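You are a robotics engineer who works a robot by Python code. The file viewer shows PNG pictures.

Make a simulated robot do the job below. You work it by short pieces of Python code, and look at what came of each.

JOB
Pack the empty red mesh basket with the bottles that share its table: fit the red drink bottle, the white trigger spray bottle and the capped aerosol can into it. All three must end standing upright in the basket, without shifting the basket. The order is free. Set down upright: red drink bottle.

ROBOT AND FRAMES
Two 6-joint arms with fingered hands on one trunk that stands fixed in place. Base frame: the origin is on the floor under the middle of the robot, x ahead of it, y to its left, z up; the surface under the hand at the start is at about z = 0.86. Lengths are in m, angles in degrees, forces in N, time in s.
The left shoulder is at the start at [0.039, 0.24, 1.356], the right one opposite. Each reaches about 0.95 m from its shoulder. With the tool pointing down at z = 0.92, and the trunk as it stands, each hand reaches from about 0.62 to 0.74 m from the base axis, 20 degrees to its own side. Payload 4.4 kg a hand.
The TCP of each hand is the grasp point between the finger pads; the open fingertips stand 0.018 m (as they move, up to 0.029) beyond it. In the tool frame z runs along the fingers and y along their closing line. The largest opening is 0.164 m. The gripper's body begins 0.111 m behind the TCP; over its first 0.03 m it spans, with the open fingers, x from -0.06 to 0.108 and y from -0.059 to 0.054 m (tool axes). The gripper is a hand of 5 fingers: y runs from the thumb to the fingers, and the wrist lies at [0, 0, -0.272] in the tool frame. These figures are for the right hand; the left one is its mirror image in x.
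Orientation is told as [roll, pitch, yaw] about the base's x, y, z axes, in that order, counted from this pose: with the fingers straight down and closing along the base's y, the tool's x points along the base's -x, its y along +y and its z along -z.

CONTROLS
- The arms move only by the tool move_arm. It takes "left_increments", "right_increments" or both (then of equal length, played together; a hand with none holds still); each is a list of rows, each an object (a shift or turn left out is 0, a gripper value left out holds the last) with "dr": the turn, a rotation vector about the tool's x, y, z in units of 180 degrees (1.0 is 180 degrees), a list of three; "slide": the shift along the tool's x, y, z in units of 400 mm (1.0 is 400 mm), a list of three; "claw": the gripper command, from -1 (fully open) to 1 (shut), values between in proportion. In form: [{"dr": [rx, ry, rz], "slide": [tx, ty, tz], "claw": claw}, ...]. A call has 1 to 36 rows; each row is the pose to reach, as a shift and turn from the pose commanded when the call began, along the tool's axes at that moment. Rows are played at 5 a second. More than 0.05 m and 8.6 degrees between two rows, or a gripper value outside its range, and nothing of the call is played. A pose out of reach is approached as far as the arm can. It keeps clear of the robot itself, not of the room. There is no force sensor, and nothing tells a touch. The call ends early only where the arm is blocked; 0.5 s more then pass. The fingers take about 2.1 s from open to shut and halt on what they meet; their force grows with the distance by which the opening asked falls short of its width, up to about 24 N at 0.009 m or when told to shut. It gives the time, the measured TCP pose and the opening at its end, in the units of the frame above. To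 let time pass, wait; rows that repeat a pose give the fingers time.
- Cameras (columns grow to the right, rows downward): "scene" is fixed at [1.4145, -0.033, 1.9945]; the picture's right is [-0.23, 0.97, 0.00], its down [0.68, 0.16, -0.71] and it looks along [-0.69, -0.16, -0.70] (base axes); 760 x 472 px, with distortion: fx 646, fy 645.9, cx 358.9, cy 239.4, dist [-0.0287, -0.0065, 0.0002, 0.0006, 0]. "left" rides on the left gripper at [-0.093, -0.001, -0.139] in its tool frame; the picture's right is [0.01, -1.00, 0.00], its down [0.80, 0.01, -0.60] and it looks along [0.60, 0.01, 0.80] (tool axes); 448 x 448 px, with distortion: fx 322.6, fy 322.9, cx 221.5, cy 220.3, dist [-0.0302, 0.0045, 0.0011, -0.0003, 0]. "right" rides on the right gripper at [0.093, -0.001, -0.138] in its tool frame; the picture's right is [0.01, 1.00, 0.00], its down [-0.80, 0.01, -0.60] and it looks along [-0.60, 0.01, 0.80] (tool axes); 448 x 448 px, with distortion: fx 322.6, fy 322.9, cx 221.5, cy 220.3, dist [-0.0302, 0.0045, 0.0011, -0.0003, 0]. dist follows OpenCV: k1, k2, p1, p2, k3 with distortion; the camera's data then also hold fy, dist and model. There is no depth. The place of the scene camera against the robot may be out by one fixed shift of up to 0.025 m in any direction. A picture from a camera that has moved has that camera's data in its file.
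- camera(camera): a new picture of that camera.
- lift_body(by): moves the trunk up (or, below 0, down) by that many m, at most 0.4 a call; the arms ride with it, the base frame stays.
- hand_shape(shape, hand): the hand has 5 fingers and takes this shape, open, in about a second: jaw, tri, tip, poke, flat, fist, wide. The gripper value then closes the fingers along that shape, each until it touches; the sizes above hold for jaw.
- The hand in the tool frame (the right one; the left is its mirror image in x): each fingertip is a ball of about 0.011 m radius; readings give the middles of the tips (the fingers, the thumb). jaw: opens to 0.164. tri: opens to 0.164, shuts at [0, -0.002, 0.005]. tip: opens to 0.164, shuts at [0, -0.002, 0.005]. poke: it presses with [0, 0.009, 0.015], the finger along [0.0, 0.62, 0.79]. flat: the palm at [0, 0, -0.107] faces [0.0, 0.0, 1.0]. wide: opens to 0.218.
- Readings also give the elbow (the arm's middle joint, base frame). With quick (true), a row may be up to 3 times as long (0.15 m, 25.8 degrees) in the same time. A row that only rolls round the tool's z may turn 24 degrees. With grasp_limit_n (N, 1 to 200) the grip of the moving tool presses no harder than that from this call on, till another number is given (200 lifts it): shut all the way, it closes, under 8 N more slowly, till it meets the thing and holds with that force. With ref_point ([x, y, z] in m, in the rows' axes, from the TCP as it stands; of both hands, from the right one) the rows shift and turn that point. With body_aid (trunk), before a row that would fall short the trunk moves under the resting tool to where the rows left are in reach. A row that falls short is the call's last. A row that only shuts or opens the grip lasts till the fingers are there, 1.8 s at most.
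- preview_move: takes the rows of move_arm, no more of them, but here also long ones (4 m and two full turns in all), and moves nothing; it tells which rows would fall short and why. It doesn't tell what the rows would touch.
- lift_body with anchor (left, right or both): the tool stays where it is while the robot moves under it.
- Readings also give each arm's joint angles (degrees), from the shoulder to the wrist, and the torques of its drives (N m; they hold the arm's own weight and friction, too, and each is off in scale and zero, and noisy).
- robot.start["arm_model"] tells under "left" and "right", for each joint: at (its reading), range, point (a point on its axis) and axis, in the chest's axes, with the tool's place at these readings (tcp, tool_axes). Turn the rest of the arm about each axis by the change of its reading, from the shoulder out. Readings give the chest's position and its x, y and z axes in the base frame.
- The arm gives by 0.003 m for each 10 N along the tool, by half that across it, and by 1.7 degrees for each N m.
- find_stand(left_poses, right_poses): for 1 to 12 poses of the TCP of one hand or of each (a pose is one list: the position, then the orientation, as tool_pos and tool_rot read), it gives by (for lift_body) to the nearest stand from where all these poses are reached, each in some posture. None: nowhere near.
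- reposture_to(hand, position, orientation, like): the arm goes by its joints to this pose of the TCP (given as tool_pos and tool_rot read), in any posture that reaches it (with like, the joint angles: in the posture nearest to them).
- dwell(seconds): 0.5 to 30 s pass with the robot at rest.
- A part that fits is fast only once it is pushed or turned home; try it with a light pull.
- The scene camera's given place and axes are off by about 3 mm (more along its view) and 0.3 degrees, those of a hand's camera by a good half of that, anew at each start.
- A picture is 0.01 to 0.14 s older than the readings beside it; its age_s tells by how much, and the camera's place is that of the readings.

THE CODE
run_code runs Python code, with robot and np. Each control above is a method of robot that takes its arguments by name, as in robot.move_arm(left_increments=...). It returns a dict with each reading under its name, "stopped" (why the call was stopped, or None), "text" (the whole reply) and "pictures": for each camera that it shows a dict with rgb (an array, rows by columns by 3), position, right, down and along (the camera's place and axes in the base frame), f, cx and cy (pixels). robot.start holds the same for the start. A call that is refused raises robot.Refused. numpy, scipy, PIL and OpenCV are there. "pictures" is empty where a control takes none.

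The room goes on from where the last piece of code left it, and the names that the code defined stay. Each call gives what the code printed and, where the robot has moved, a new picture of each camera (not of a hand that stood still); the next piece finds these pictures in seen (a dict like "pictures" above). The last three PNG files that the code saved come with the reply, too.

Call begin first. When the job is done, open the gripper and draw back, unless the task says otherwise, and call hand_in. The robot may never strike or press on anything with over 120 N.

Request:
begin()

```text
The code runs in /workdir/runs/start0.
clock: 0.0
left_tool_pos: [0.6525, 0.2404, 1.0168]
left_tool_rot: [0.1, 0.2, -0.1]
left_finger_gap: 0.1639
left_shape: jaw
left_fingertips: [[-0.0431, 0.0935, 0.0057], [-0.0139, 0.0933, 0.0059], [0.0144, 0.0933, 0.0059], [0.0428, 0.093, 0.006], [-0.0003, -0.0973, 0.0033]]
left_joint angles: [54.0, 15.6, 0.0, 63.7, 18.0, -115.6, 99.4]
left_joint torques: [29.03, 6.37, 2.18, 9.24, -0.11, -0.22, 0.37]
left_elbow: [0.3427, 0.2862, 1.1792]
right_tool_pos: [0.3869, -0.5176, 1.1593]
right_tool_rot: [0.0, 0.2, 0.0]
right_finger_gap: 0.164
right_shape: jaw
right_fingertips: [[0.0435, 0.0933, 0.0071], [0.0133, 0.0927, 0.0067], [-0.0135, 0.0936, 0.0069], [-0.0428, 0.0926, 0.006], [0.0002, -0.0958, 0.0042]]
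right_joint angles: [8.4, 97.8, 0.0, 106.5, -80.2, 95.1, 109.0]
right_joint torques: [9.57, 18.32, -0.24, -2.15, 0.19, -0.08, -0.08]
right_elbow: [0.0661, -0.5928, 1.4008]
trunk travel left (down, up): [-0.599, 0.142]
chest position: [0.0095, -0.0029, 1.3463]
chest axes: [[0.9999, -0.0004, -0.0106], [0.0004, 1.0, 0.0023], [0.0106, -0.0023, 0.9999]]
at 0 s; pictures: scene, right, left
```

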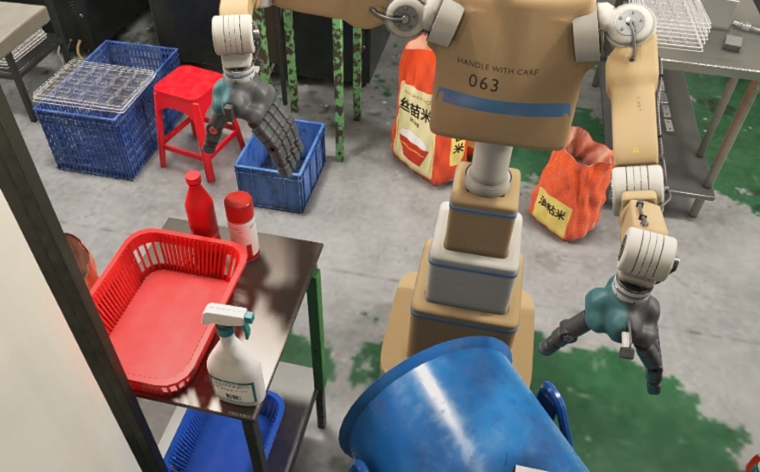

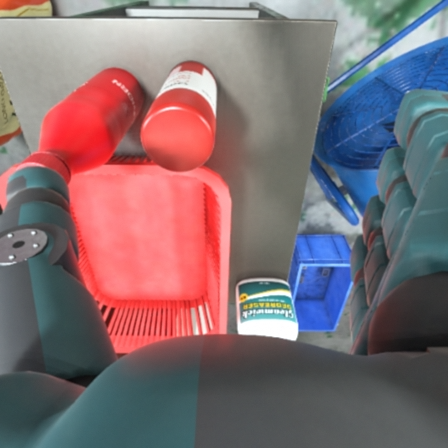

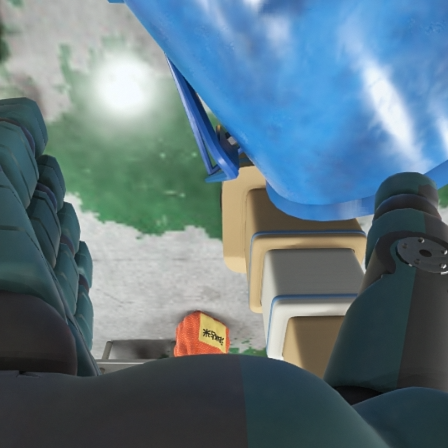

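```python
import json, os
from PIL import Image
s=robot.start
for k,v in s.items():
    if k=='pictures':
        for c,p in v.items():
            print(c,{kk:(vv if kk!='rgb' else vv.shape) for kk,vv in p.items()})
    elif k!='text': print(k,v)
print([m for m in dir(robot) if not m.startswith('_')])
P=s['pictures']
Image.fromarray(P['scene']['rgb']).crop((40,130,400,472)).resize((1440,1368),Image.LANCZOS).save('a.png')
Image.fromarray(P['right']['rgb']).resize((1344,1344),Image.LANCZOS).save('b.png')
print(os.listdir('.'))
```

```text
stopped None
clock 0.0
left_tool_pos [0.6525, 0.2404, 1.0168]
left_tool_rot [0.1, 0.2, -0.1]
left_finger_gap 0.1639
left_shape jaw
left_fingertips [[-0.0431, 0.0935, 0.0057], [-0.0139, 0.0933, 0.0059], [0.0144, 0.0933, 0.0059], [0.0428, 0.093, 0.006], [-0.0003, -0.0973, 0.0033]]
left_joint angles [54.0, 15.6, 0.0, 63.7, 18.0, -115.6, 99.4]
left_joint torques [29.03, 6.37, 2.18, 9.24, -0.11, -0.22, 0.37]
left_elbow [0.3427, 0.2862, 1.1792]
right_tool_pos [0.3869, -0.5176, 1.1593]
right_tool_rot [0.0, 0.2, 0.0]
right_finger_gap 0.164
right_shape jaw
right_fingertips [[0.0435, 0.0933, 0.0071], [0.0133, 0.0927, 0.0067], [-0.0135, 0.0936, 0.0069], [-0.0428, 0.0926, 0.006], [0.0002, -0.0958, 0.0042]]
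right_joint angles [8.4, 97.8, 0.0, 106.5, -80.2, 95.1, 109.0]
right_joint torques [9.57, 18.32, -0.24, -2.15, 0.19, -0.08, -0.08]
right_elbow [0.0661, -0.5928, 1.4008]
trunk travel left (down, up) [-0.599, 0.142]
chest position [0.0095, -0.0029, 1.3463]
chest axes [[0.9999, -0.0004, -0.0106], [0.0004, 1.0, 0.0023], [0.0106, -0.0023, 0.9999]]
scene {'position': array([ 1.4145, -0.033 ,  1.9945]), 'right': array([-0.2268,  0.974 ,  0.    ]), 'down': array([ 0.6839,  0.1592, -0.712 ]), 'along': array([-0.6935, -0.1614, -0.7022]), 'f': 646.0, 'cx': 358.9, 'cy': 239.4, 'fy': 645.9, 'dist': array([-0.0287, -0.0065,  0.0002,  0.0006,  0.    ]), 'model': 'radial', 'age_s': 0.092, 'rgb': (472, 760, 3)}
right {'position': array([ 0.2961, -0.5198,  1.2985]), 'right': array([-0.0108,  0.9999,  0.0026]), 'down': array([0.802 , 0.0071, 0.5974]), 'along': array([ 0.5973,  0.0086, -0.8019]), 'f': 322.6, 'cx': 221.5, 'cy': 220.3, 'fy': 322.9, 'dist': array([-0.0302,  0.0045,  0.0011, -0.0003,  0.    ]), 'model': 'radial', 'age_s': 0.077, 'rgb': (448, 448, 3)}
left {'position': array([0.7464, 0.2402, 1.1554]), 'right': array([-0.0134, -0.9999, -0.0042]), 'down': array([-0.7993,  0.0082,  0.6009]), 'along': array([-0.6008,  0.0114, -0.7993]), 'f': 322.6, 'cx': 221.5, 'cy': 220.3, 'fy': 322.9, 'dist': array([-0.0302,  0.0045,  0.0011, -0.0003,  0.    ]), 'model': 'radial', 'age_s': 0.072, 'rgb': (448, 448, 3)}
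arm_model {'left': {'at': [54.0, 15.63, 0.0, 63.65, 18.02, -115.58, 99.4], 'range': [[-66.0, 170.0], [-23.0, 147.0], [0.0, 0.0], [2.0, 144.0], [-164.0, 164.0], [-115.0, 115.0], [-172.0, 172.0]], 'point': [[0.0118, 0.1735, 0.0007], [0.0289, 0.2429, 0.009], [0.1151, 0.2584, -0.0509], [0.3341, 0.2873, -0.1667], [0.4408, 0.2792, -0.1464], [0.6367, 0.2464, -0.0475], [0.6376, 0.2463, -0.1025]], 'axis': [[0.0018, -0.956, -0.2933], [0.5831, -0.2373, 0.777], [0.0, 0.0, 0.0], [-0.0204, -0.9604, -0.278], [-0.883, 0.1477, -0.4456], [-0.1644, -0.9864, -0.0012], [-0.0154, 0.0014, 0.9999]], 'slides': [False, False, False, False, False, False, False], 'tcp': [0.6409, 0.246, -0.3195], 'tool_axes': [[-0.9999, 0.0012, -0.0154], [0.0012, 1.0, -0.0014], [0.0154, -0.0014, -0.9999]]}, 'right': {'at': [8.42, 97.83, 0.0, 106.55, -80.22, 95.06, 108.97], 'range': [[-66.0, 170.0], [-23.0, 147.0], [0.0, 0.0], [2.0, 144.0], [-164.0, 164.0], [-115.0, 115.0], [-172.0, 172.0]], 'point': [[0.0117, -0.1673, 0.0015], [0.0149, -0.2392, 0.0019], [0.0173, -0.3442, 0.0168], [0.0534, -0.5879, 0.056], [0.1611, -0.583, 0.0719], [0.3699, -0.5111, 0.094], [0.3706, -0.5113, 0.039]], 'axis': [[-0.0018, -0.9547, 0.2977], [-0.9883, -0.0436, -0.1458], [0.0, 0.0, 0.0], [-0.1505, 0.1354, 0.9793], [0.9409, 0.3237, 0.0998], [-0.3246, 0.9458, -0.0072], [0.0133, -0.003, -0.9999]], 'slides': [False, False, False, False, False, False, False], 'tcp': [0.3735, -0.5119, -0.1779], 'tool_axes': [[-0.9999, 0.0004, -0.0133], [0.0005, 1.0, -0.003], [0.0133, -0.003, -0.9999]]}}
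['Refused', 'start']
['now.json', '.link', '.new', 'a.png', '.mark', '.shown', 'printed.txt', 'pics', 'b.png']
at 0 s; pictures: a.png, b.png
```

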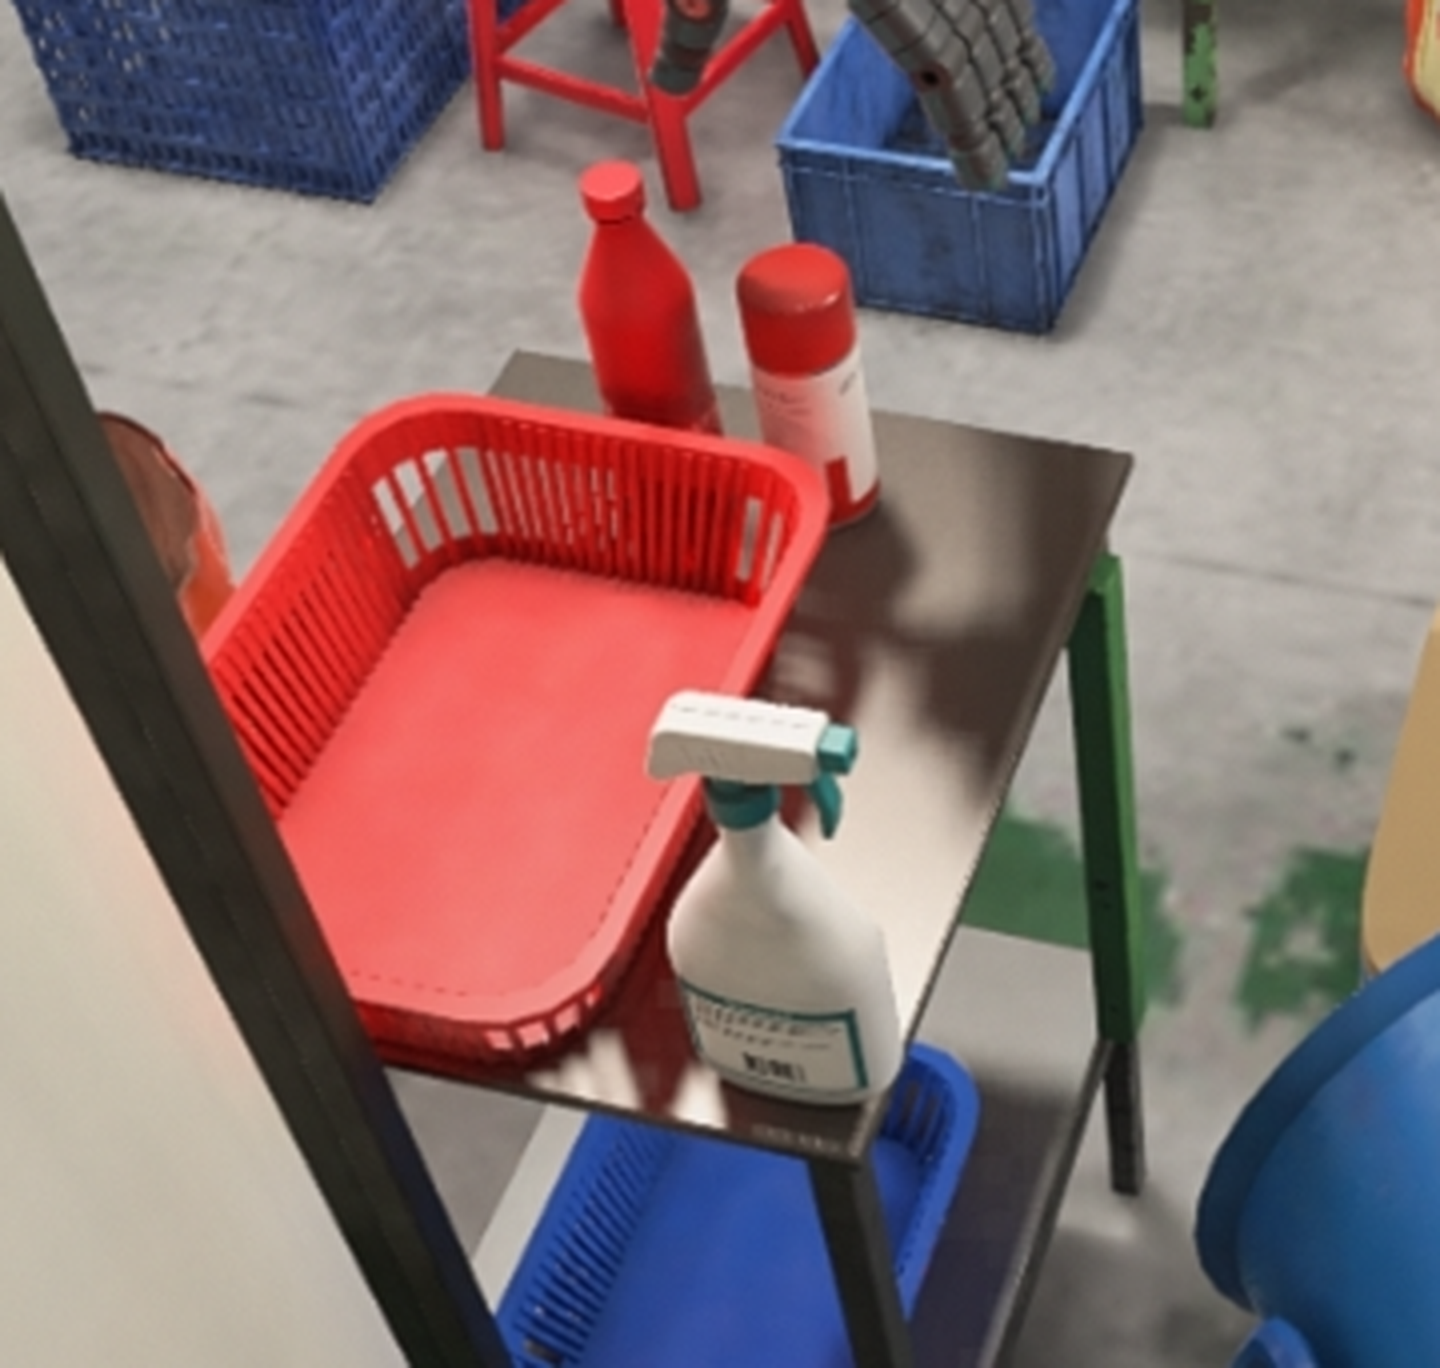

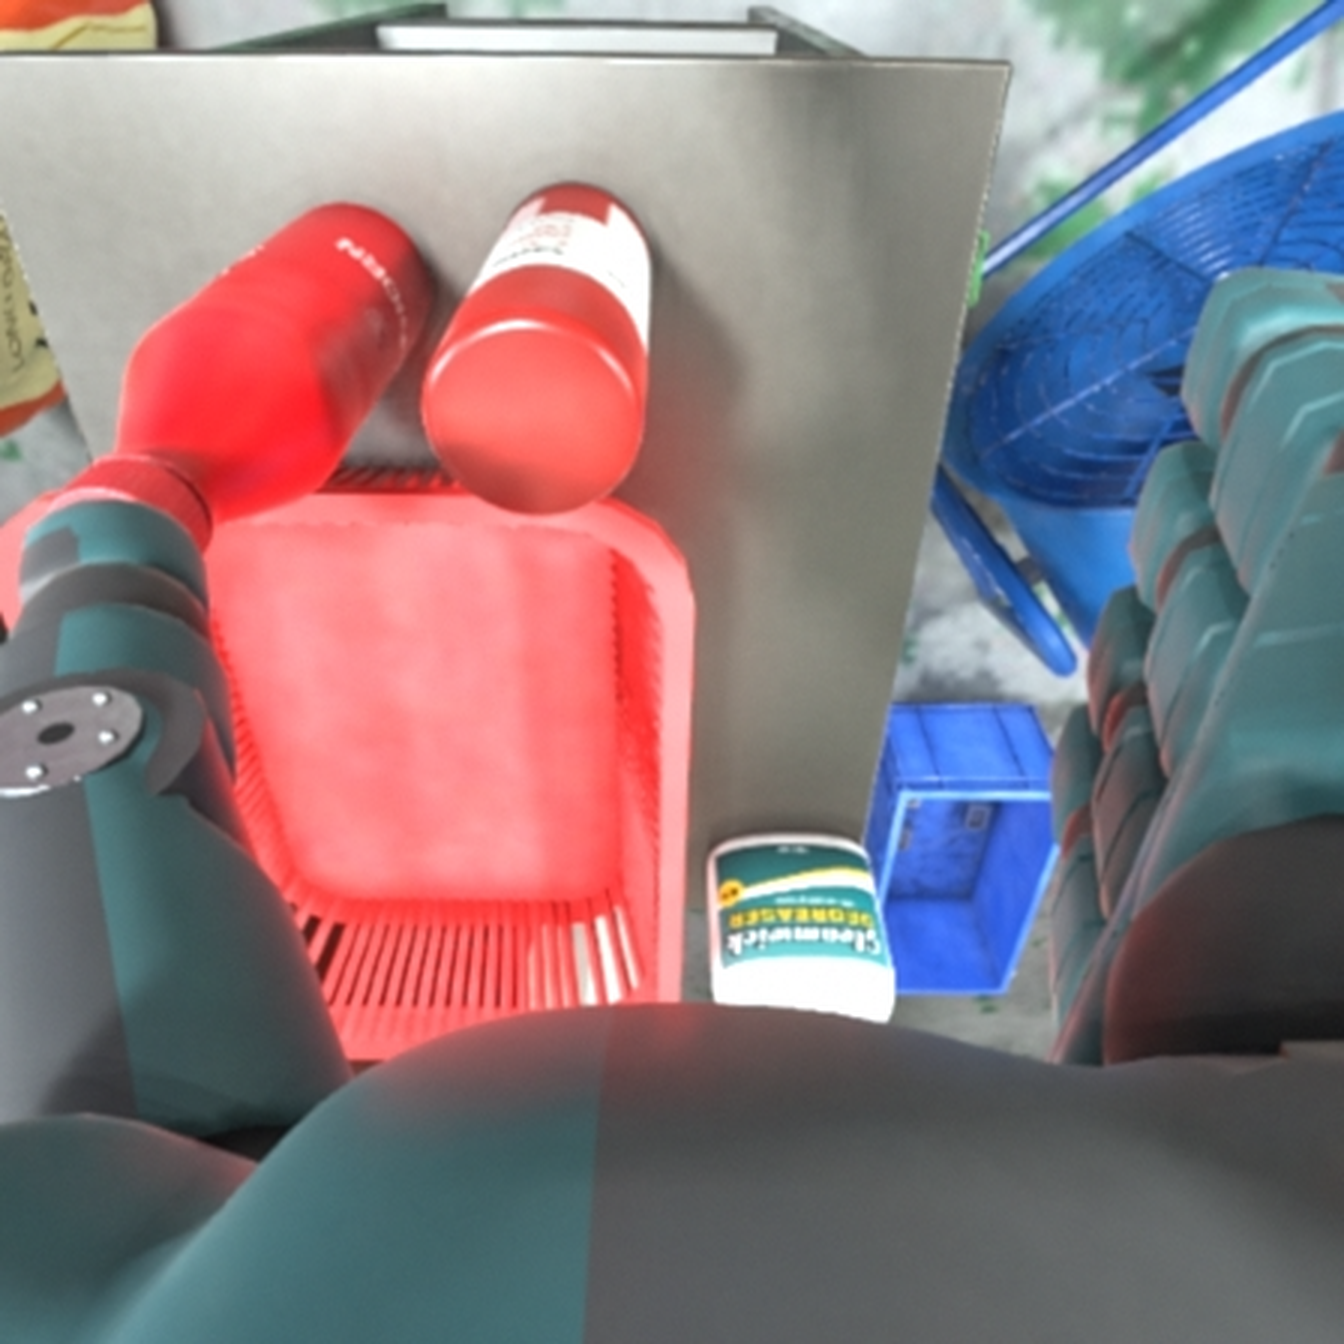

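```python
import cv2
from scipy.spatial.transform import Rotation as Rot
np.set_printoptions(precision=4,suppress=True)
def KD(p):
    return np.array([[p['f'],0,p['cx']],[0,p.get('fy',p['f']),p['cy']],[0,0,1.]]),np.array(p['dist'],float)
def ray(p,u,v):
    K,D=KD(p)
    n=cv2.undistortPoints(np.array([[[u,v]]],float),K,D)[0,0]
    d=n[0]*np.array(p['right'])+n[1]*np.array(p['down'])+np.array(p['along'])
    return np.array(p['position'],float),d/np.linalg.norm(d)
def onz(p,u,v,z):
    o,d=ray(p,u,v); return o+d*(z-o[2])/d[2]
def proj(p,X):
    X=np.atleast_2d(X)-np.array(p['position'])
    c=np.stack([X@p['right'],X@p['down'],X@p['along']],1)
    K,D=KD(p)
    return cv2.projectPoints(c,np.zeros(3),np.zeros(3),K,D)[0][:,0]
def tri(*obs):
    A=np.zeros((3,3));b=np.zeros(3);R=[]
    for p,u,v in obs:
        o,d=ray(p,u,v);M=np.eye(3)-np.outer(d,d);A+=M;b+=M@o;R.append((o,M))
    X=np.linalg.solve(A,b)
    return X,[round(float(np.linalg.norm(M@(X-o))),4) for o,M in R]
S0=P['scene'];R0=P['right']
def sa(u,v): return (S0,40+(u+.5)/4-.5,130+(v+.5)/4-.5)
def rb(u,v): return (R0,(u+.5)/3-.5,(v+.5)/3-.5)
print('corner',tri(sa(1132,455),rb(1010,62)))
print('can top',tri(sa(795,275),rb(533,415)))
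print('bottle cap',tri(sa(612,180),rb(120,520)))
for z in (0.84,0.86,0.88):
    print(z,[onz(*sa(*q),z) for q in [(1132,455),(517,352),(862,1155),(385,1065)]])
    print(z,[onz(*rb(*q),z) for q in [(1010,62),(0,55),(0,205),(90,455),(865,830)]])
```

```text
corner (array([ 0.3279, -0.3808,  0.858 ]), [0.0023, 0.0023])
can top (array([ 0.4025, -0.552 ,  1.0374]), [0.0036, 0.0036])
bottle cap (array([ 0.4074, -0.6478,  1.0928]), [0.0013, 0.0013])
0.84 [array([ 0.3091, -0.3845,  0.84  ]), array([ 0.3084, -0.8063,  0.84  ]), array([ 0.8157, -0.3847,  0.84  ]), array([ 0.8237, -0.6407,  0.84  ])]
0.84 [array([ 0.3304, -0.3772,  0.84  ]), array([ 0.3304, -0.7902,  0.84  ]), array([ 0.3877, -0.8122,  0.84  ]), array([ 0.5075, -0.812 ,  0.84  ]), array([ 0.7789, -0.3776,  0.84  ])]
0.86 [array([ 0.3282, -0.3784,  0.86  ]), array([ 0.3275, -0.7929,  0.86  ]), array([ 0.8261, -0.3786,  0.86  ]), array([ 0.8339, -0.6302,  0.86  ])]
0.86 [array([ 0.3289, -0.3834,  0.86  ]), array([ 0.3289, -0.7784,  0.86  ]), array([ 0.3837, -0.7995,  0.86  ]), array([ 0.4983, -0.7992,  0.86  ]), array([ 0.7578, -0.3838,  0.86  ])]
0.88 [array([ 0.3474, -0.3723,  0.88  ]), array([ 0.3467, -0.7795,  0.88  ]), array([ 0.8364, -0.3725,  0.88  ]), array([ 0.8441, -0.6196,  0.88  ])]
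0.88 [array([ 0.3274, -0.3897,  0.88  ]), array([ 0.3274, -0.7666,  0.88  ]), array([ 0.3797, -0.7867,  0.88  ]), array([ 0.4891, -0.7865,  0.88  ]), array([ 0.7367, -0.39  ,  0.88  ])]
at 0 s; pictures: none, as the robot has not moved
```

```python
from scipy.optimize import least_squares
RD=np.diag([-1.,1,-1])
def rpy2R(r): return Rot.from_euler('xyz',r,degrees=True).as_matrix()@RD
def R2rpy(R): return Rot.from_matrix(R@RD).as_euler('xyz',degrees=True)
AM=s['arm_model']
ST={'last':s}
def fk(q,hand='right',st=None,pts=False):
    st=st or ST['last']
    m=AM[hand];Rm=np.eye(3);t=np.zeros(3);PP=[]
    for i in range(7):
        a=np.array(m['axis'][i]);p=np.array(m['point'][i])
        PP.append(Rm@p+t)
        if np.linalg.norm(a)<.5: continue
        Ri=Rot.from_rotvec(a/np.linalg.norm(a)*np.radians(q[i]-m['at'][i])).as_matrix()
        t=t+Rm@(p-Ri@p);Rm=Rm@Ri
    C=np.array(st['chest axes']).T;c=np.array(st['chest position'])
    pos=C@(Rm@np.array(m['tcp'])+t)+c
    R=C@Rm@np.array(m['tool_axes']).T
    if pts: return pos,R,[C@p+c for p in PP]
    return pos,R
def ik(pos,R,q0,hand='right',st=None):
    m=AM[hand];idx=[0,1,3,4,5,6]
    lo=np.array([m['range'][i][0] for i in idx]);hi=np.array([m['range'][i][1] for i in idx])
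    def full(x):
        q=np.zeros(7);q[idx]=x;return q
    def f(x):
        p,Rr=fk(full(x),hand,st)
        return np.r_[(p-pos),0.3*Rot.from_matrix(Rr@R.T).as_rotvec()]
    r=least_squares(f,np.clip(np.array(q0,float)[idx],lo+.01,hi-.01),bounds=(lo,hi),x_scale=50)
    return full(r.x),float(np.linalg.norm(r.fun))
q0=s['right_joint angles']
p,R=fk(q0);print(p,R2rpy(R))
for pos,r in [((.40,-.55,1.0),(0,0,90)),((.40,-.55,1.0),(0,0,-90)),((.40,-.55,1.15),(0,0,-90)),((.40,-.55,1.15),(0,0,90)),((.40,-.65,1.2),(0,0,-90)),((.40,-.65,1.2),(0,0,90)),((.55,-.6,1.0),(0,0,-90)),((.55,-.6,1.0),(0,0,90)),((.55,-.7,1.05),(0,0,90)),((.6,-.6,1.05),(0,0,0)),((.78,-.43,1.05),(0,-45,0)),((.78,-.43,1.05),(0,-90,0)),((.78,-.43,1.05),(0,-20,0)),((.72,-.62,1.05),(0,-45,-20))]:
    q,e=ik(np.array(pos),rpy2R(r),q0);print(pos,r,q.round(0),round(e,4))
print(robot.find_stand(right_poses=[[.78,-.43,1.08,0,0,0]]))
print(robot.find_stand(right_poses=[[.62,-.68,1.05,0,0,0]]))
```

```text
[ 0.3807 -0.5147  1.1631] [ 0.0022 -0.0966 -0.1278]
(0.4, -0.55, 1.0) (0, 0, 90) [   6.   71.    0.   98. -108.   98.   10.] 0.0
(0.4, -0.55, 1.0) (0, 0, -90) [  13.   66.    0.   84. -110.  103.  172.] 0.0581
(0.4, -0.55, 1.15) (0, 0, -90) [-29. 136.   0.  93. -42.  60. 172.] 0.0088
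(0.4, -0.55, 1.15) (0, 0, 90) [ 14.  88.   0.  99. -89. 103.  13.] 0.0
(0.4, -0.65, 1.2) (0, 0, -90) [-30. 132.   0.  75. -41.  72. 159.] 0.0
(0.4, -0.65, 1.2) (0, 0, 90) [ 21.  89.   0.  79. -94. 110.  -5.] 0.0
(0.55, -0.6, 1.0) (0, 0, -90) [  40.   51.    0.   54. -137.  104.  164.] 0.0
(0.55, -0.6, 1.0) (0, 0, 90) [  40.   51.    0.   54. -137.  104.  -16.] 0.0
(0.55, -0.7, 1.05) (0, 0, 90) [  65.   56.    0.   10. -151.   91.  -40.] 0.0042
(0.6, -0.6, 1.05) (0, 0, 0) [  57.   49.    0.   34. -147.  102.   67.] 0.0
(0.78, -0.43, 1.05) (0, -45, 0) [  40.   35.    0.   69. -147.   65.   90.] 0.0
(0.78, -0.43, 1.05) (0, -90, 0) [ 21.  28.   0.  69. -87.   4.  25.] 0.0
(0.78, -0.43, 1.05) (0, -20, 0) [  68.   32.    0.   26. -154.   78.   79.] 0.0
(0.72, -0.62, 1.05) (0, -45, -20) [  34.   48.    0.   66. -146.   61.  103.] 0.0
{'stopped': None, 'text': 'by: None', 'by': None, 'pictures': {}}
{'stopped': None, 'text': 'by: None', 'by': None, 'pictures': {}}
at 0 s; pictures: scene
```

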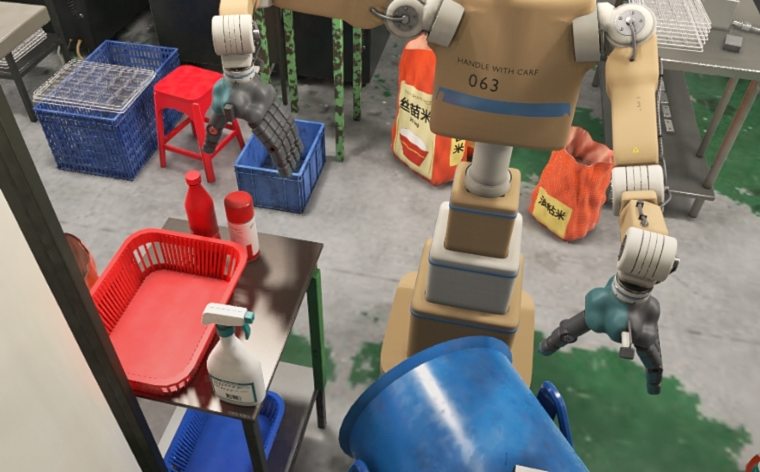

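```python
from scipy.spatial.transform import Slerp
CMD={'pos':np.array(s['right_tool_pos']),'R':rpy2R(s['right_tool_rot']),'claw':-1.0}
def upd(r):
    if 'right_tool_pos' in r: ST['last']=r
    return r
def show(r=None):
    r=r or ST['last']
    print('t',r['clock'],'pos',r['right_tool_pos'],'rot',r['right_tool_rot'],'gap',r['right_finger_gap'],'stop',r['stopped'])
    print('  q',r['right_joint angles'],'tq',r['right_joint torques'],'chest',r['chest position'])
def meas():
    r=ST['last'];return np.array(r['right_tool_pos']),rpy2R(r['right_tool_rot'])
def mkrows(way,step=0.03,ang=6.,base=None):
    p0,R0_=base or (CMD['pos'],CMD['R'])
    poses=[];pa,Ra=p0,R0_
    for pb,Rb in way:
        pb=np.array(pb,float)
        rv=Rot.from_matrix(Ra.T@Rb).as_rotvec()
        n=max(1,int(np.ceil(max(np.linalg.norm(pb-pa)/step,np.degrees(np.linalg.norm(rv))/ang))))
        for i in range(1,n+1):
            f=i/n
            poses.append((pa+(pb-pa)*f,Ra@Rot.from_rotvec(rv*f).as_matrix()))
        pa,Ra=pb,Rb
    return poses
def torows(poses,p0,R0_,claw=None):
    rows=[]
    for p,R in poses:
        d={'slide':(R0_.T@(p-p0)/0.4).tolist(),'dr':(Rot.from_matrix(R0_.T@R).as_rotvec()/np.pi).tolist()}
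        if claw is not None:d['claw']=claw
        rows.append(d)
    return rows
def check(way,step=0.03,ang=6.,q=None,base=None,verbose=True):
    q=np.array(q if q is not None else ST['last']['right_joint angles']);worst=0;out=[]
    for p,R in mkrows(way,step,ang,base):
        qn,e=ik(p,R,q);out.append((qn,e,np.abs(qn-q).max()));q=qn;worst=max(worst,e)
    Q=np.array([o[0] for o in out])
    if verbose: print('check: err',round(worst,4),'maxstep',round(max(o[2] for o in out),1),'min',Q.min(0).round(0),'max',Q.max(0).round(0),'end',q.round(0))
    return worst,q
def go(way,step=0.03,ang=6.,claw=None,**kw):
    poses=mkrows(way,step,ang)
    while poses:
        ch,poses=poses[:36],poses[36:]
        r=upd(robot.move_arm(right_increments=torows(ch,CMD['pos'],CMD['R'],claw),**kw))
        CMD['pos'],CMD['R']=ch[-1]
        if claw is not None: CMD['claw']=claw
        p,R=meas();e=np.linalg.norm(p-CMD['pos']);a=np.degrees(Rot.from_matrix(R.T@CMD['R']).magnitude())
        if r['stopped'] or e>0.008 or a>3:
            print('DEVIATION',round(e,4),round(a,1),r['stopped']);print(r['text'][:400]);CMD['pos'],CMD['R']=p,R
            show(r);raise RuntimeError('move deviated')
    show(r);return r
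way=[((0.42,-0.50,1.25),rpy2R((0,-10,0))),((0.50,-0.50,1.30),rpy2R((0,-30,0)))]
check(way)
print(robot.preview_move(right_increments=torows(mkrows(way),CMD['pos'],CMD['R']))['text'])
```

```text
check: err 0.0018 maxstep 9.3 min [ 13.  96.   0. 104. -82.  70. 108.] max [ 19. 111.   0. 105. -73.  98. 110.] end [ 14. 111.   0. 104. -76.  70. 109.]
right hand would fall short: row 6, 7, 8 (row 6: the arm can't take that pose from this posture; short by 0.023 m and 5.0 degrees; the last pose is in reach with the trunk moved by -0.05 m; with body_aid the robot looks for a place from which the rows are in reach)
right fingertips at the last pose, as now bent (base frame): [[0.463, -0.406, 1.274], [0.488, -0.406, 1.289], [0.512, -0.406, 1.303], [0.537, -0.406, 1.317], [0.498, -0.595, 1.298]]
at 0 s; pictures: scene
```

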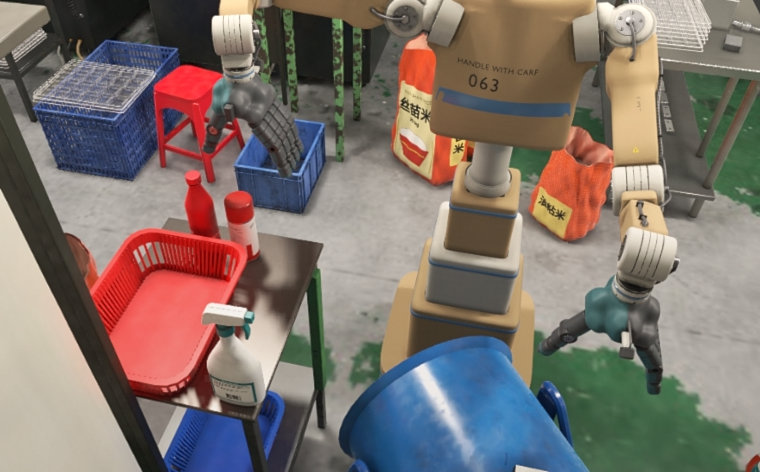

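```python
def prev(way,step=0.045,ang=8.):
    t=robot.preview_move(right_increments=torows(mkrows(way,step,ang)[:36],CMD['pos'],CMD['R']))['text']
    print(t.split('right fingertips')[0][:600]);return 'fall short' not in t
way=[((0.42,-0.51,1.21),rpy2R((0,-8,0))),((0.53,-0.50,1.24),rpy2R((0,-25,0)))]
check(way)
if prev(way): go(way)
```

```text
check: err 0.0 maxstep 5.6 min [  13.   80.    0.  101. -101.   95.  109.] max [ 31.  97.   0. 105. -81.  98. 110.] end [  31.   80.    0.  101. -101.   96.  109.]
every row is in reach

t 2.0 pos [0.5292, -0.4996, 1.2406] rot [0.0, -24.7, -0.1] gap 0.164 stop None
  q [29.0, 83.4, 0.0, 102.5, -97.7, 94.2, 110.7] tq [13.28, 16.9, 0.13, -0.39, -0.17, -0.94, 0.07] chest [0.0114, -0.0036, 1.3476]
at 2 s; pictures: scene, right
```

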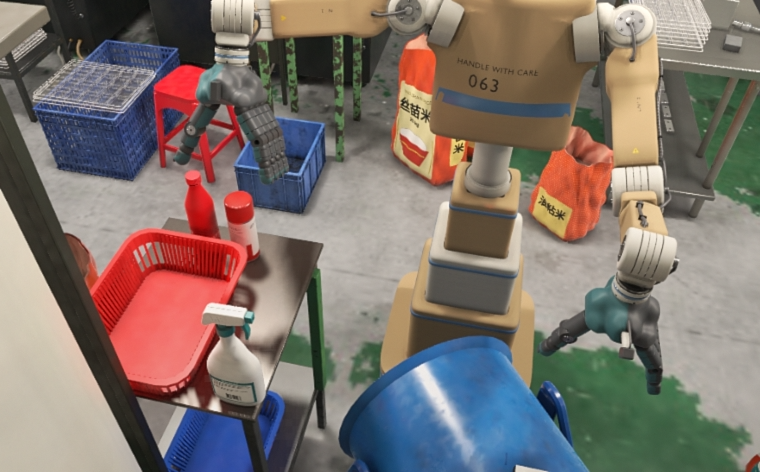

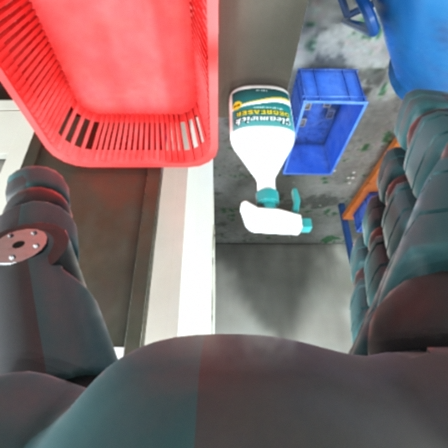

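```python
R1=seen['right'];S1=seen['scene']
print({k:v for k,v in R1.items() if k!='rgb'})
def big(p,name,box=None,k=3):
    im=Image.fromarray(p['rgb'])
    if box: im=im.crop(box)
    im.resize((im.width*k,im.height*k),Image.LANCZOS).save(name)
big(R1,'a.png')
```

```text
{'position': array([ 0.3875, -0.5014,  1.3276]), 'right': array([-0.0099,  0.9999, -0.0046]), 'down': array([0.4743, 0.0088, 0.8803]), 'along': array([ 0.8803,  0.0065, -0.4743]), 'f': 322.6, 'cx': 221.5, 'cy': 220.3, 'fy': 322.9, 'dist': array([-0.0302,  0.0045,  0.0011, -0.0003,  0.    ]), 'model': 'radial', 'age_s': 0.08}
at 2 s; pictures: a.png
```

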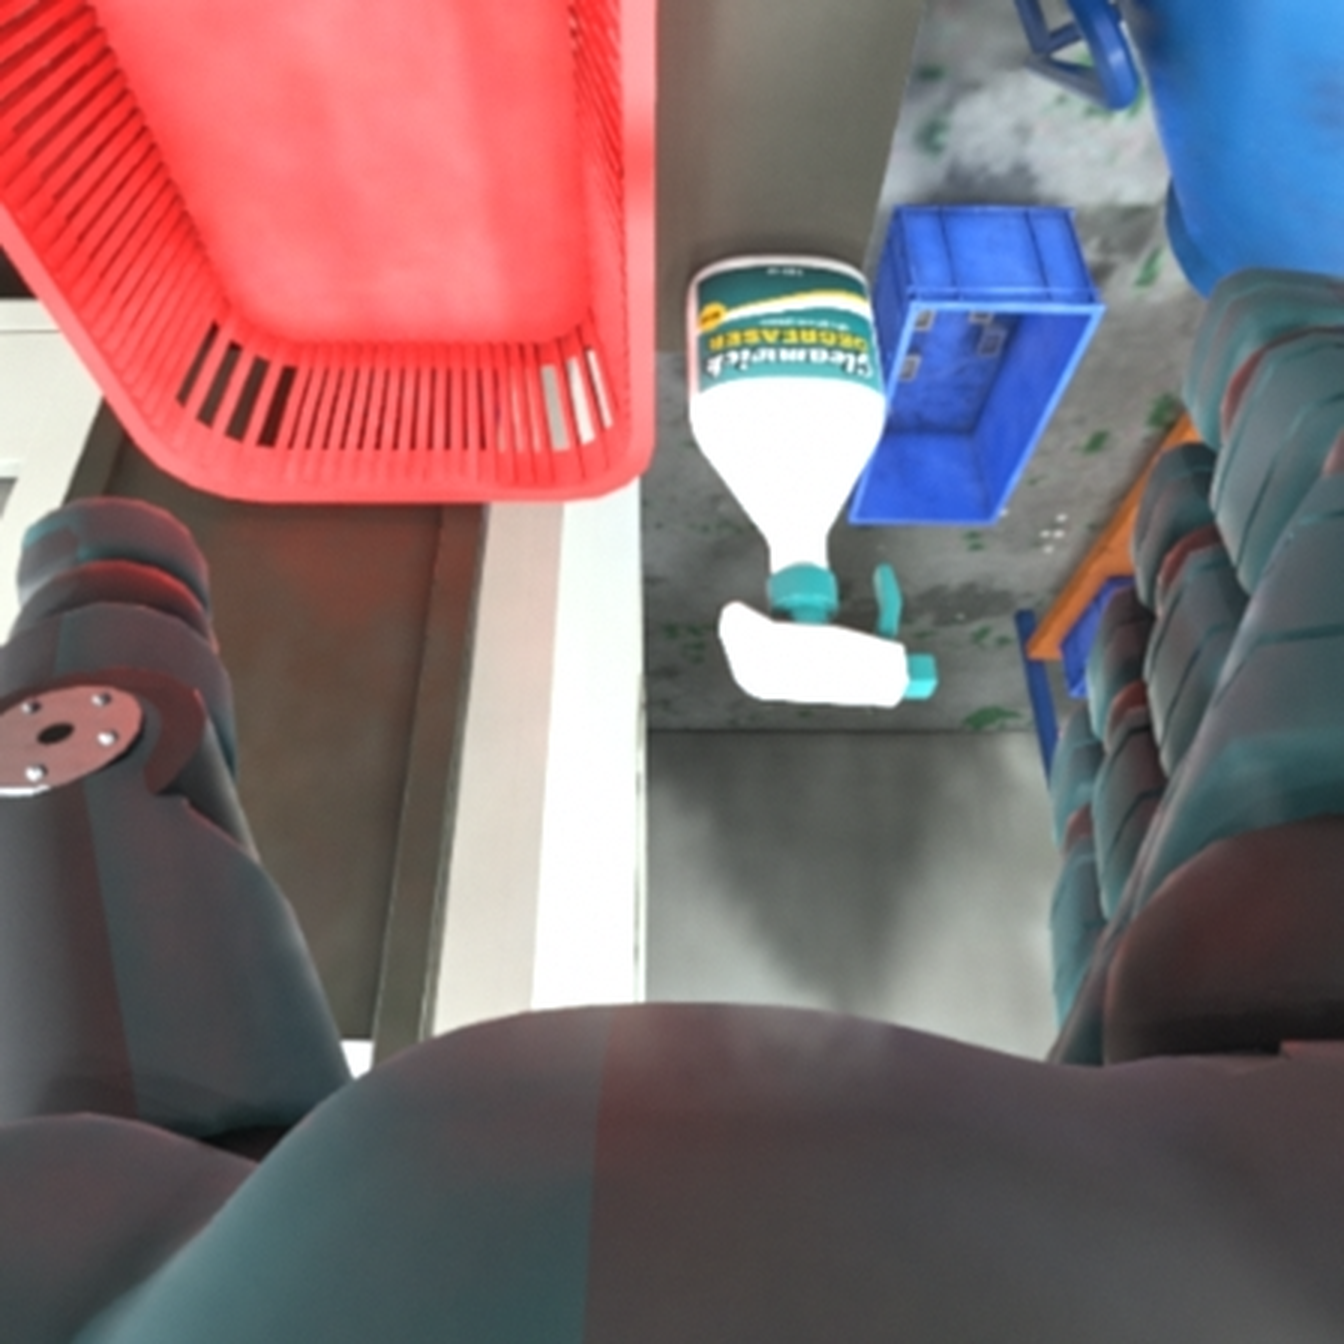

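```python
def r1(u,v): return (R1,(u+.5)/3-.5,(v+.5)/3-.5)
print('nozzle',tri(sa(838,745),r1(920,677)))
print('trigger tip',tri(sa(829,835),r1(884,568)))
print('head rear low',tri(sa(655,772),r1(735,605)))
print('collar',tri(sa(742,800),r1(803,592)))
print('head top rear',tri(sa(690,697),r1(755,695)),'head top front',tri(sa(820,715),r1(895,700)))
def hor(a,b):
    o1,d1=ray(*a);o2,d2=ray(*b)
    t=np.linalg.solve(np.array([d1[:2],-d2[:2]]).T,(o2-o1)[:2]);return o1[:2]+t[0]*d1[:2]
print('post',hor(sa(250,800),r1(470,700)),hor(sa(150,870),r1(470,700)),hor(sa(250,800),r1(430,700)))
print('spray base',[onz(*r1(*q),.858) for q in [(780,256),(700,275),(860,272)]],[onz(*sa(*q),.858) for q in [(720,1080),(800,1103),(870,1100)]])
for z in (0.94,0.95,0.96,0.97):
    print(z,'R0 near rim',onz(*rb(400,493),z),'side',onz(*rb(693,620),z),onz(*rb(683,980),z),'far',onz(*rb(370,1060),z))
    print('   R1 far',onz(*r1(400,503),z),'side',onz(*r1(655,100),z),'other side',onz(*r1(0,235),z),onz(*r1(130,430),z))
    print('   S near',onz(*sa(620,415),z),'side',onz(*sa(750,700),z),'far',onz(*sa(450,1025),z),'other',onz(*sa(270,560),z))
print('floor R1',[onz(*r1(*q),.862) for q in [(400,343),(590,200),(190,240),(90,0)]])
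print('floor S',[onz(*sa(*q),.862) for q in [(620,575),(750,605),(400,630),(290,800)]])
print('floor R0',[onz(*rb(*q),.862) for q in [(450,900),(615,700),(260,780),(400,525)]])
```

```text
nozzle (array([ 0.7791, -0.3783,  1.1222]), [0.0035, 0.0035])
trigger tip (array([ 0.7829, -0.3883,  1.06  ]), [0.0028, 0.0028])
head rear low (array([ 0.7828, -0.4649,  1.0831]), [0.0004, 0.0004])
collar (array([ 0.7829, -0.4285,  1.0741]), [0.0037, 0.0037])
head top rear (array([ 0.7753, -0.4509,  1.132 ]), [0.0078, 0.0078]) head top front (array([ 0.7753, -0.3892,  1.1351]), [0.0063, 0.0063])
post [ 0.866  -0.6051] [ 0.9179 -0.6164] [ 0.8491 -0.6227]
spray base [array([ 0.7642, -0.4337,  0.858 ]), array([ 0.7783, -0.4794,  0.858 ]), array([ 0.7745, -0.3855,  0.858 ])] [array([ 0.8016, -0.4628,  0.858 ]), array([ 0.8047, -0.419 ,  0.858 ]), array([ 0.7951, -0.3856,  0.858 ])]
0.94 R0 near rim [ 0.4778 -0.6256  0.94  ] side [ 0.5397 -0.5039  0.94  ] [ 0.8061 -0.5026  0.94  ] far [ 0.8974 -0.7106  0.94  ]
   R1 far [ 0.8923 -0.6708  0.94  ] side [ 0.623  -0.5051  0.94  ] other side [ 0.6886 -0.8135  0.94  ] [ 0.8236 -0.8153  0.94  ]
   S near [ 0.441  -0.6564  0.94  ] side [ 0.6273 -0.502   0.94  ] far [ 0.8476 -0.5679  0.94  ] other [ 0.5939 -0.8007  0.94  ]
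0.95 R0 near rim [ 0.4728 -0.6227  0.95  ] side [ 0.5329 -0.5043  0.95  ] [ 0.7919 -0.503   0.95  ] far [ 0.8807 -0.7052  0.95  ]
   R1 far [ 0.8793 -0.6664  0.95  ] side [ 0.6169 -0.505   0.95  ] other side [ 0.6808 -0.8054  0.95  ] [ 0.8123 -0.8072  0.95  ]
   S near [ 0.4503 -0.6504  0.95  ] side [ 0.6347 -0.4976  0.95  ] far [ 0.853  -0.5629  0.95  ] other [ 0.6017 -0.7934  0.95  ]
0.96 R0 near rim [ 0.4677 -0.6197  0.96  ] side [ 0.5261 -0.5048  0.96  ] [ 0.7776 -0.5035  0.96  ] far [ 0.8639 -0.6999  0.96  ]
   R1 far [ 0.8663 -0.6621  0.96  ] side [ 0.6108 -0.5049  0.96  ] other side [ 0.673  -0.7974  0.96  ] [ 0.8011 -0.7991  0.96  ]
   S near [ 0.4595 -0.6445  0.96  ] side [ 0.6422 -0.4931  0.96  ] far [ 0.8584 -0.5578  0.96  ] other [ 0.6095 -0.7861  0.96  ]
0.97 R0 near rim [ 0.4626 -0.6168  0.97  ] side [ 0.5193 -0.5052  0.97  ] [ 0.7634 -0.504   0.97  ] far [ 0.8471 -0.6946  0.97  ]
   R1 far [ 0.8533 -0.6577  0.97  ] side [ 0.6047 -0.5048  0.97  ] other side [ 0.6653 -0.7893  0.97  ] [ 0.7898 -0.791   0.97  ]
   S near [ 0.4687 -0.6386  0.97  ] side [ 0.6497 -0.4887  0.97  ] far [ 0.8638 -0.5527  0.97  ] other [ 0.6172 -0.7788  0.97  ]
floor R1 [array([ 0.8294, -0.6672,  0.862 ]), array([ 0.7263, -0.541 ,  0.862 ]), array([ 0.7529, -0.7691,  0.862 ]), array([ 0.6244, -0.7617,  0.862 ])]
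floor S [array([ 0.4965, -0.6474,  0.862 ]), array([ 0.5012, -0.5632,  0.862 ]), array([ 0.5663, -0.7554,  0.862 ]), array([ 0.694 , -0.7576,  0.862 ])]
floor R0 [array([ 0.8271, -0.6616,  0.862 ]), array([ 0.649 , -0.5441,  0.862 ]), array([ 0.7147, -0.7659,  0.862 ]), array([ 0.5354, -0.6514,  0.862 ])]
at 2 s; pictures: none, as the robot has not moved
```

```python
def onx(p,u,v,x):
    o,d=ray(p,u,v);return o+d*(x-o[0])/d[0]
print('spray profile')
for a,b in [((688,300),(872,290)),((690,400),(886,395)),((695,435),(882,430)),((725,490),(860,485)),((768,545),(828,540)),((770,590),(837,590))]:
    print(onx(*r1(*a),.785),onx(*r1(*b),.785))
def claw(c,n=2,**kw):
    r=upd(robot.move_arm(right_increments=[{'claw':c}]*n,**kw));CMD['claw']=c
    print('claw',c,'gap',r['right_finger_gap'],'tips',r['right_fingertips'],r['stopped']);return r
def g2c(g): return 1-2*g/0.164
tiles=[]
def tile():
    p=robot.camera(camera='scene')['pictures']['scene']
    pos,R=meas()
    im=cv2.resize(p['rgb'][10:210,140:320],None,fx=4,fy=4,interpolation=cv2.INTER_CUBIC)
    for y in np.arange(-.12,.121,.02):
        for z in np.arange(-.18,.021,.02):
            u,v=proj(p,pos+R@np.array([0,y,z]))[0]
            cv2.circle(im,(int((u-140+.5)*4),int((v-10+.5)*4)),3 if abs(y)<1e-6 or abs(z)<1e-6 else 2,(255,255,0),-1)
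    tiles.append(im)
tile()
for g in (0.11,0.066):
    claw(g2c(g));tile()
Image.fromarray(np.hstack(tiles)).save('a.png')
```

```text
spray profile
[ 0.785  -0.4863  0.8717] [ 0.785  -0.3767  0.8609]
[ 0.785  -0.4858  0.9503] [ 0.785  -0.3774  0.9448]
[ 0.785  -0.4833  0.9753] [ 0.785  -0.3823  0.9702]
[ 0.785  -0.4682  1.0122] [ 0.785  -0.3977  1.0079]
[ 0.785  -0.4475  1.0465] [ 0.785  -0.4171  1.0431]
[ 0.785  -0.4478  1.0732] [ 0.785  -0.415   1.0728]
claw -0.3414634146341462 gap 0.1097 tips [[0.0427, 0.0661, 0.0063], [0.0133, 0.0663, 0.0066], [-0.014, 0.0663, 0.0059], [-0.0427, 0.0664, 0.0058], [0.0001, -0.0688, 0.004]] None
claw 0.19512195121951215 gap 0.0655 tips [[0.0429, 0.0435, 0.0064], [0.0142, 0.0446, 0.0069], [-0.0136, 0.0437, 0.0066], [-0.0437, 0.0441, 0.0073], [0.0, -0.0468, 0.0023]] None
at 7 s; pictures: scene, right
```

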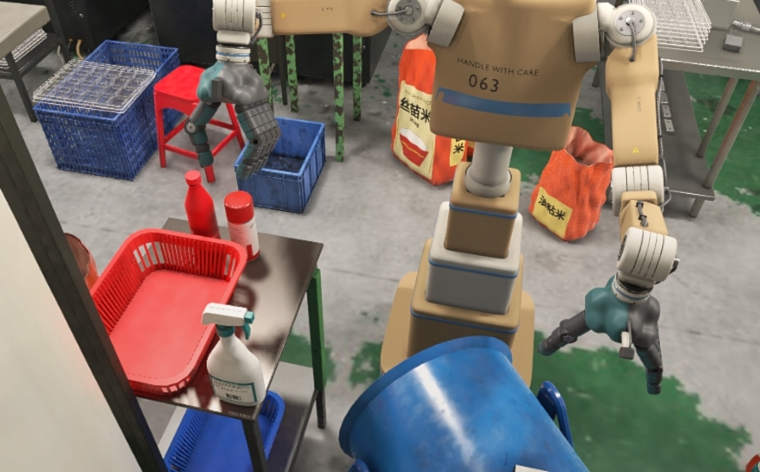

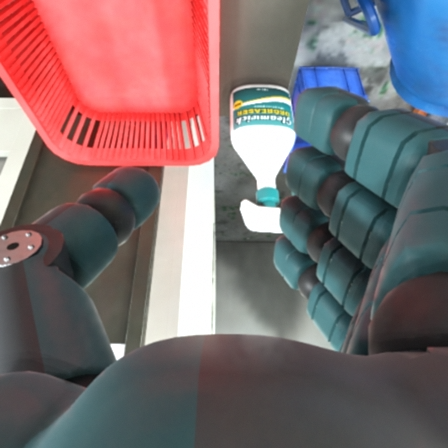

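View /workdir/runs/start0/a.png

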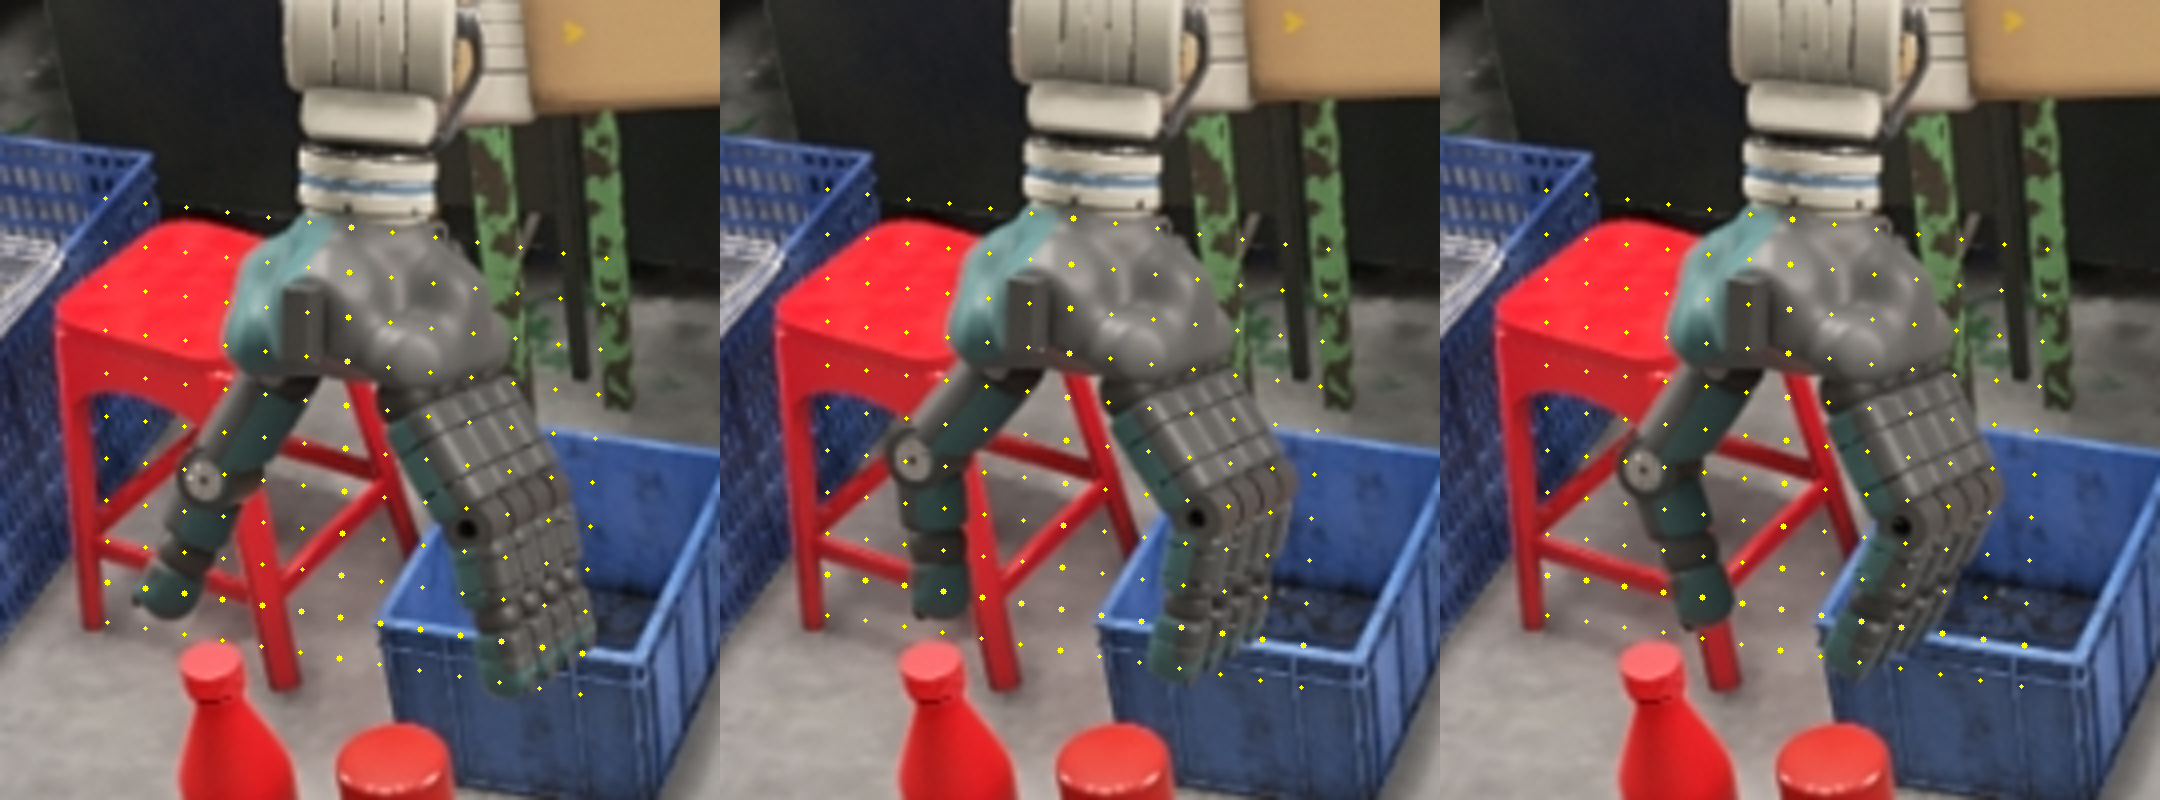

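```python
qn=ST['last']['right_joint angles']
for z in (1.115,1.26):
  for tilt in (30,40,50,60):
    o=[]
    for az in (-45,-55,-62,-70):
        q,e=ik(np.array([.785,-.43,z]),rpy2R((0,-tilt,az)),qn);o.append(f"az{az}:{q[[0,1,3,4,5,6]].round(0)} {e:.3f}")
    print(z,tilt,' | '.join(o))
r=upd(robot.hand_shape(shape='tri',hand='right'));print(r['right_fingertips'],r['right_finger_gap'])
claw(g2c(0.05));tiles=[];tile();Image.fromarray(tiles[0]).save('tri.png');show()
```

```text
1.115 30 az-45:[  61.   32.   52. -164.   90.  129.] 0.054 | az-55:[  62.   32.   51. -164.   92.  137.] 0.075 | az-62:[  62.   32.   49. -164.   93.  143.] 0.089 | az-70:[  64.   32.   47. -164.   95.  150.] 0.103
1.115 40 az-45:[  53.   33.   65. -164.   87.  129.] 0.078 | az-55:[  54.   33.   63. -164.   90.  137.] 0.104 | az-62:[  56.   34.   61. -164.   92.  143.] 0.121 | az-70:[  57.   34.   59. -164.   95.  150.] 0.139
1.115 50 az-45:[  46.   35.   74. -164.   82.  129.] 0.103 | az-55:[  48.   35.   72. -164.   86.  137.] 0.133 | az-62:[  50.   35.   71. -164.   89.  142.] 0.153 | az-70:[  51.   36.   69. -164.   93.  148.] 0.174
1.115 60 az-45:[  41.   36.   80. -164.   75.  128.] 0.130 | az-55:[  43.   37.   79. -164.   81.  135.] 0.163 | az-62:[  44.   37.   78. -164.   85.  140.] 0.185 | az-70:[  46.   38.   77. -164.   89.  146.] 0.209
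1.26 30 az-45:[  72.   35.   52. -164.  100.  127.] 0.054 | az-55:[  72.   36.   52. -164.  102.  136.] 0.076 | az-62:[  73.   36.   51. -164.  104.  142.] 0.091 | az-70:[  73.   36.   50. -164.  105.  149.] 0.107
1.26 40 az-45:[  65.   36.   66. -164.   99.  128.] 0.071 | az-55:[  65.   37.   65. -164.  101.  136.] 0.099 | az-62:[  66.   37.   64. -164.  103.  141.] 0.117 | az-70:[  67.   37.   62. -164.  105.  148.] 0.137
1.26 50 az-45:[  58.   38.   76. -164.   94.  128.] 0.092 | az-55:[  59.   39.   75. -164.   98.  135.] 0.124 | az-62:[  60.   39.   74. -164.  100.  140.] 0.145 | az-70:[  61.   39.   73. -164.  103.  147.] 0.168
1.26 60 az-45:[  51.   40.   85. -164.   89.  128.] 0.113 | az-55:[  53.   41.   84. -164.   93.  134.] 0.149 | az-62:[  54.   41.   83. -164.   96.  139.] 0.172 | az-70:[  55.   42.   82. -164.  100.  145.] 0.198
[[0.043, 0.0909, 0.0071], [0.014, 0.0908, 0.0072], [-0.0141, 0.0916, 0.0065], [-0.0424, 0.0913, 0.0068], [-0.0006, -0.0934, 0.0048]] 0.1627
claw 0.3902439024390244 gap 0.0505 tips [[0.0428, 0.0358, 0.0065], [0.0139, 0.0354, 0.0061], [-0.0141, 0.0357, 0.0057], [-0.0431, 0.0359, 0.0063], [-0.0009, -0.039, 0.0031]] None
t 10.2 pos [0.5273, -0.4995, 1.2437] rot [0.0, -24.9, 0.0] gap 0.0505 stop None
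  q [28.5, 84.3, 0.0, 102.9, -97.0, 93.5, 110.9] tq [12.6, 17.66, -0.35, -0.33, -0.27, -1.02, 0.05] chest [0.0106, -0.0031, 1.3464]
at 10 s; pictures: scene, right, tri.png
```

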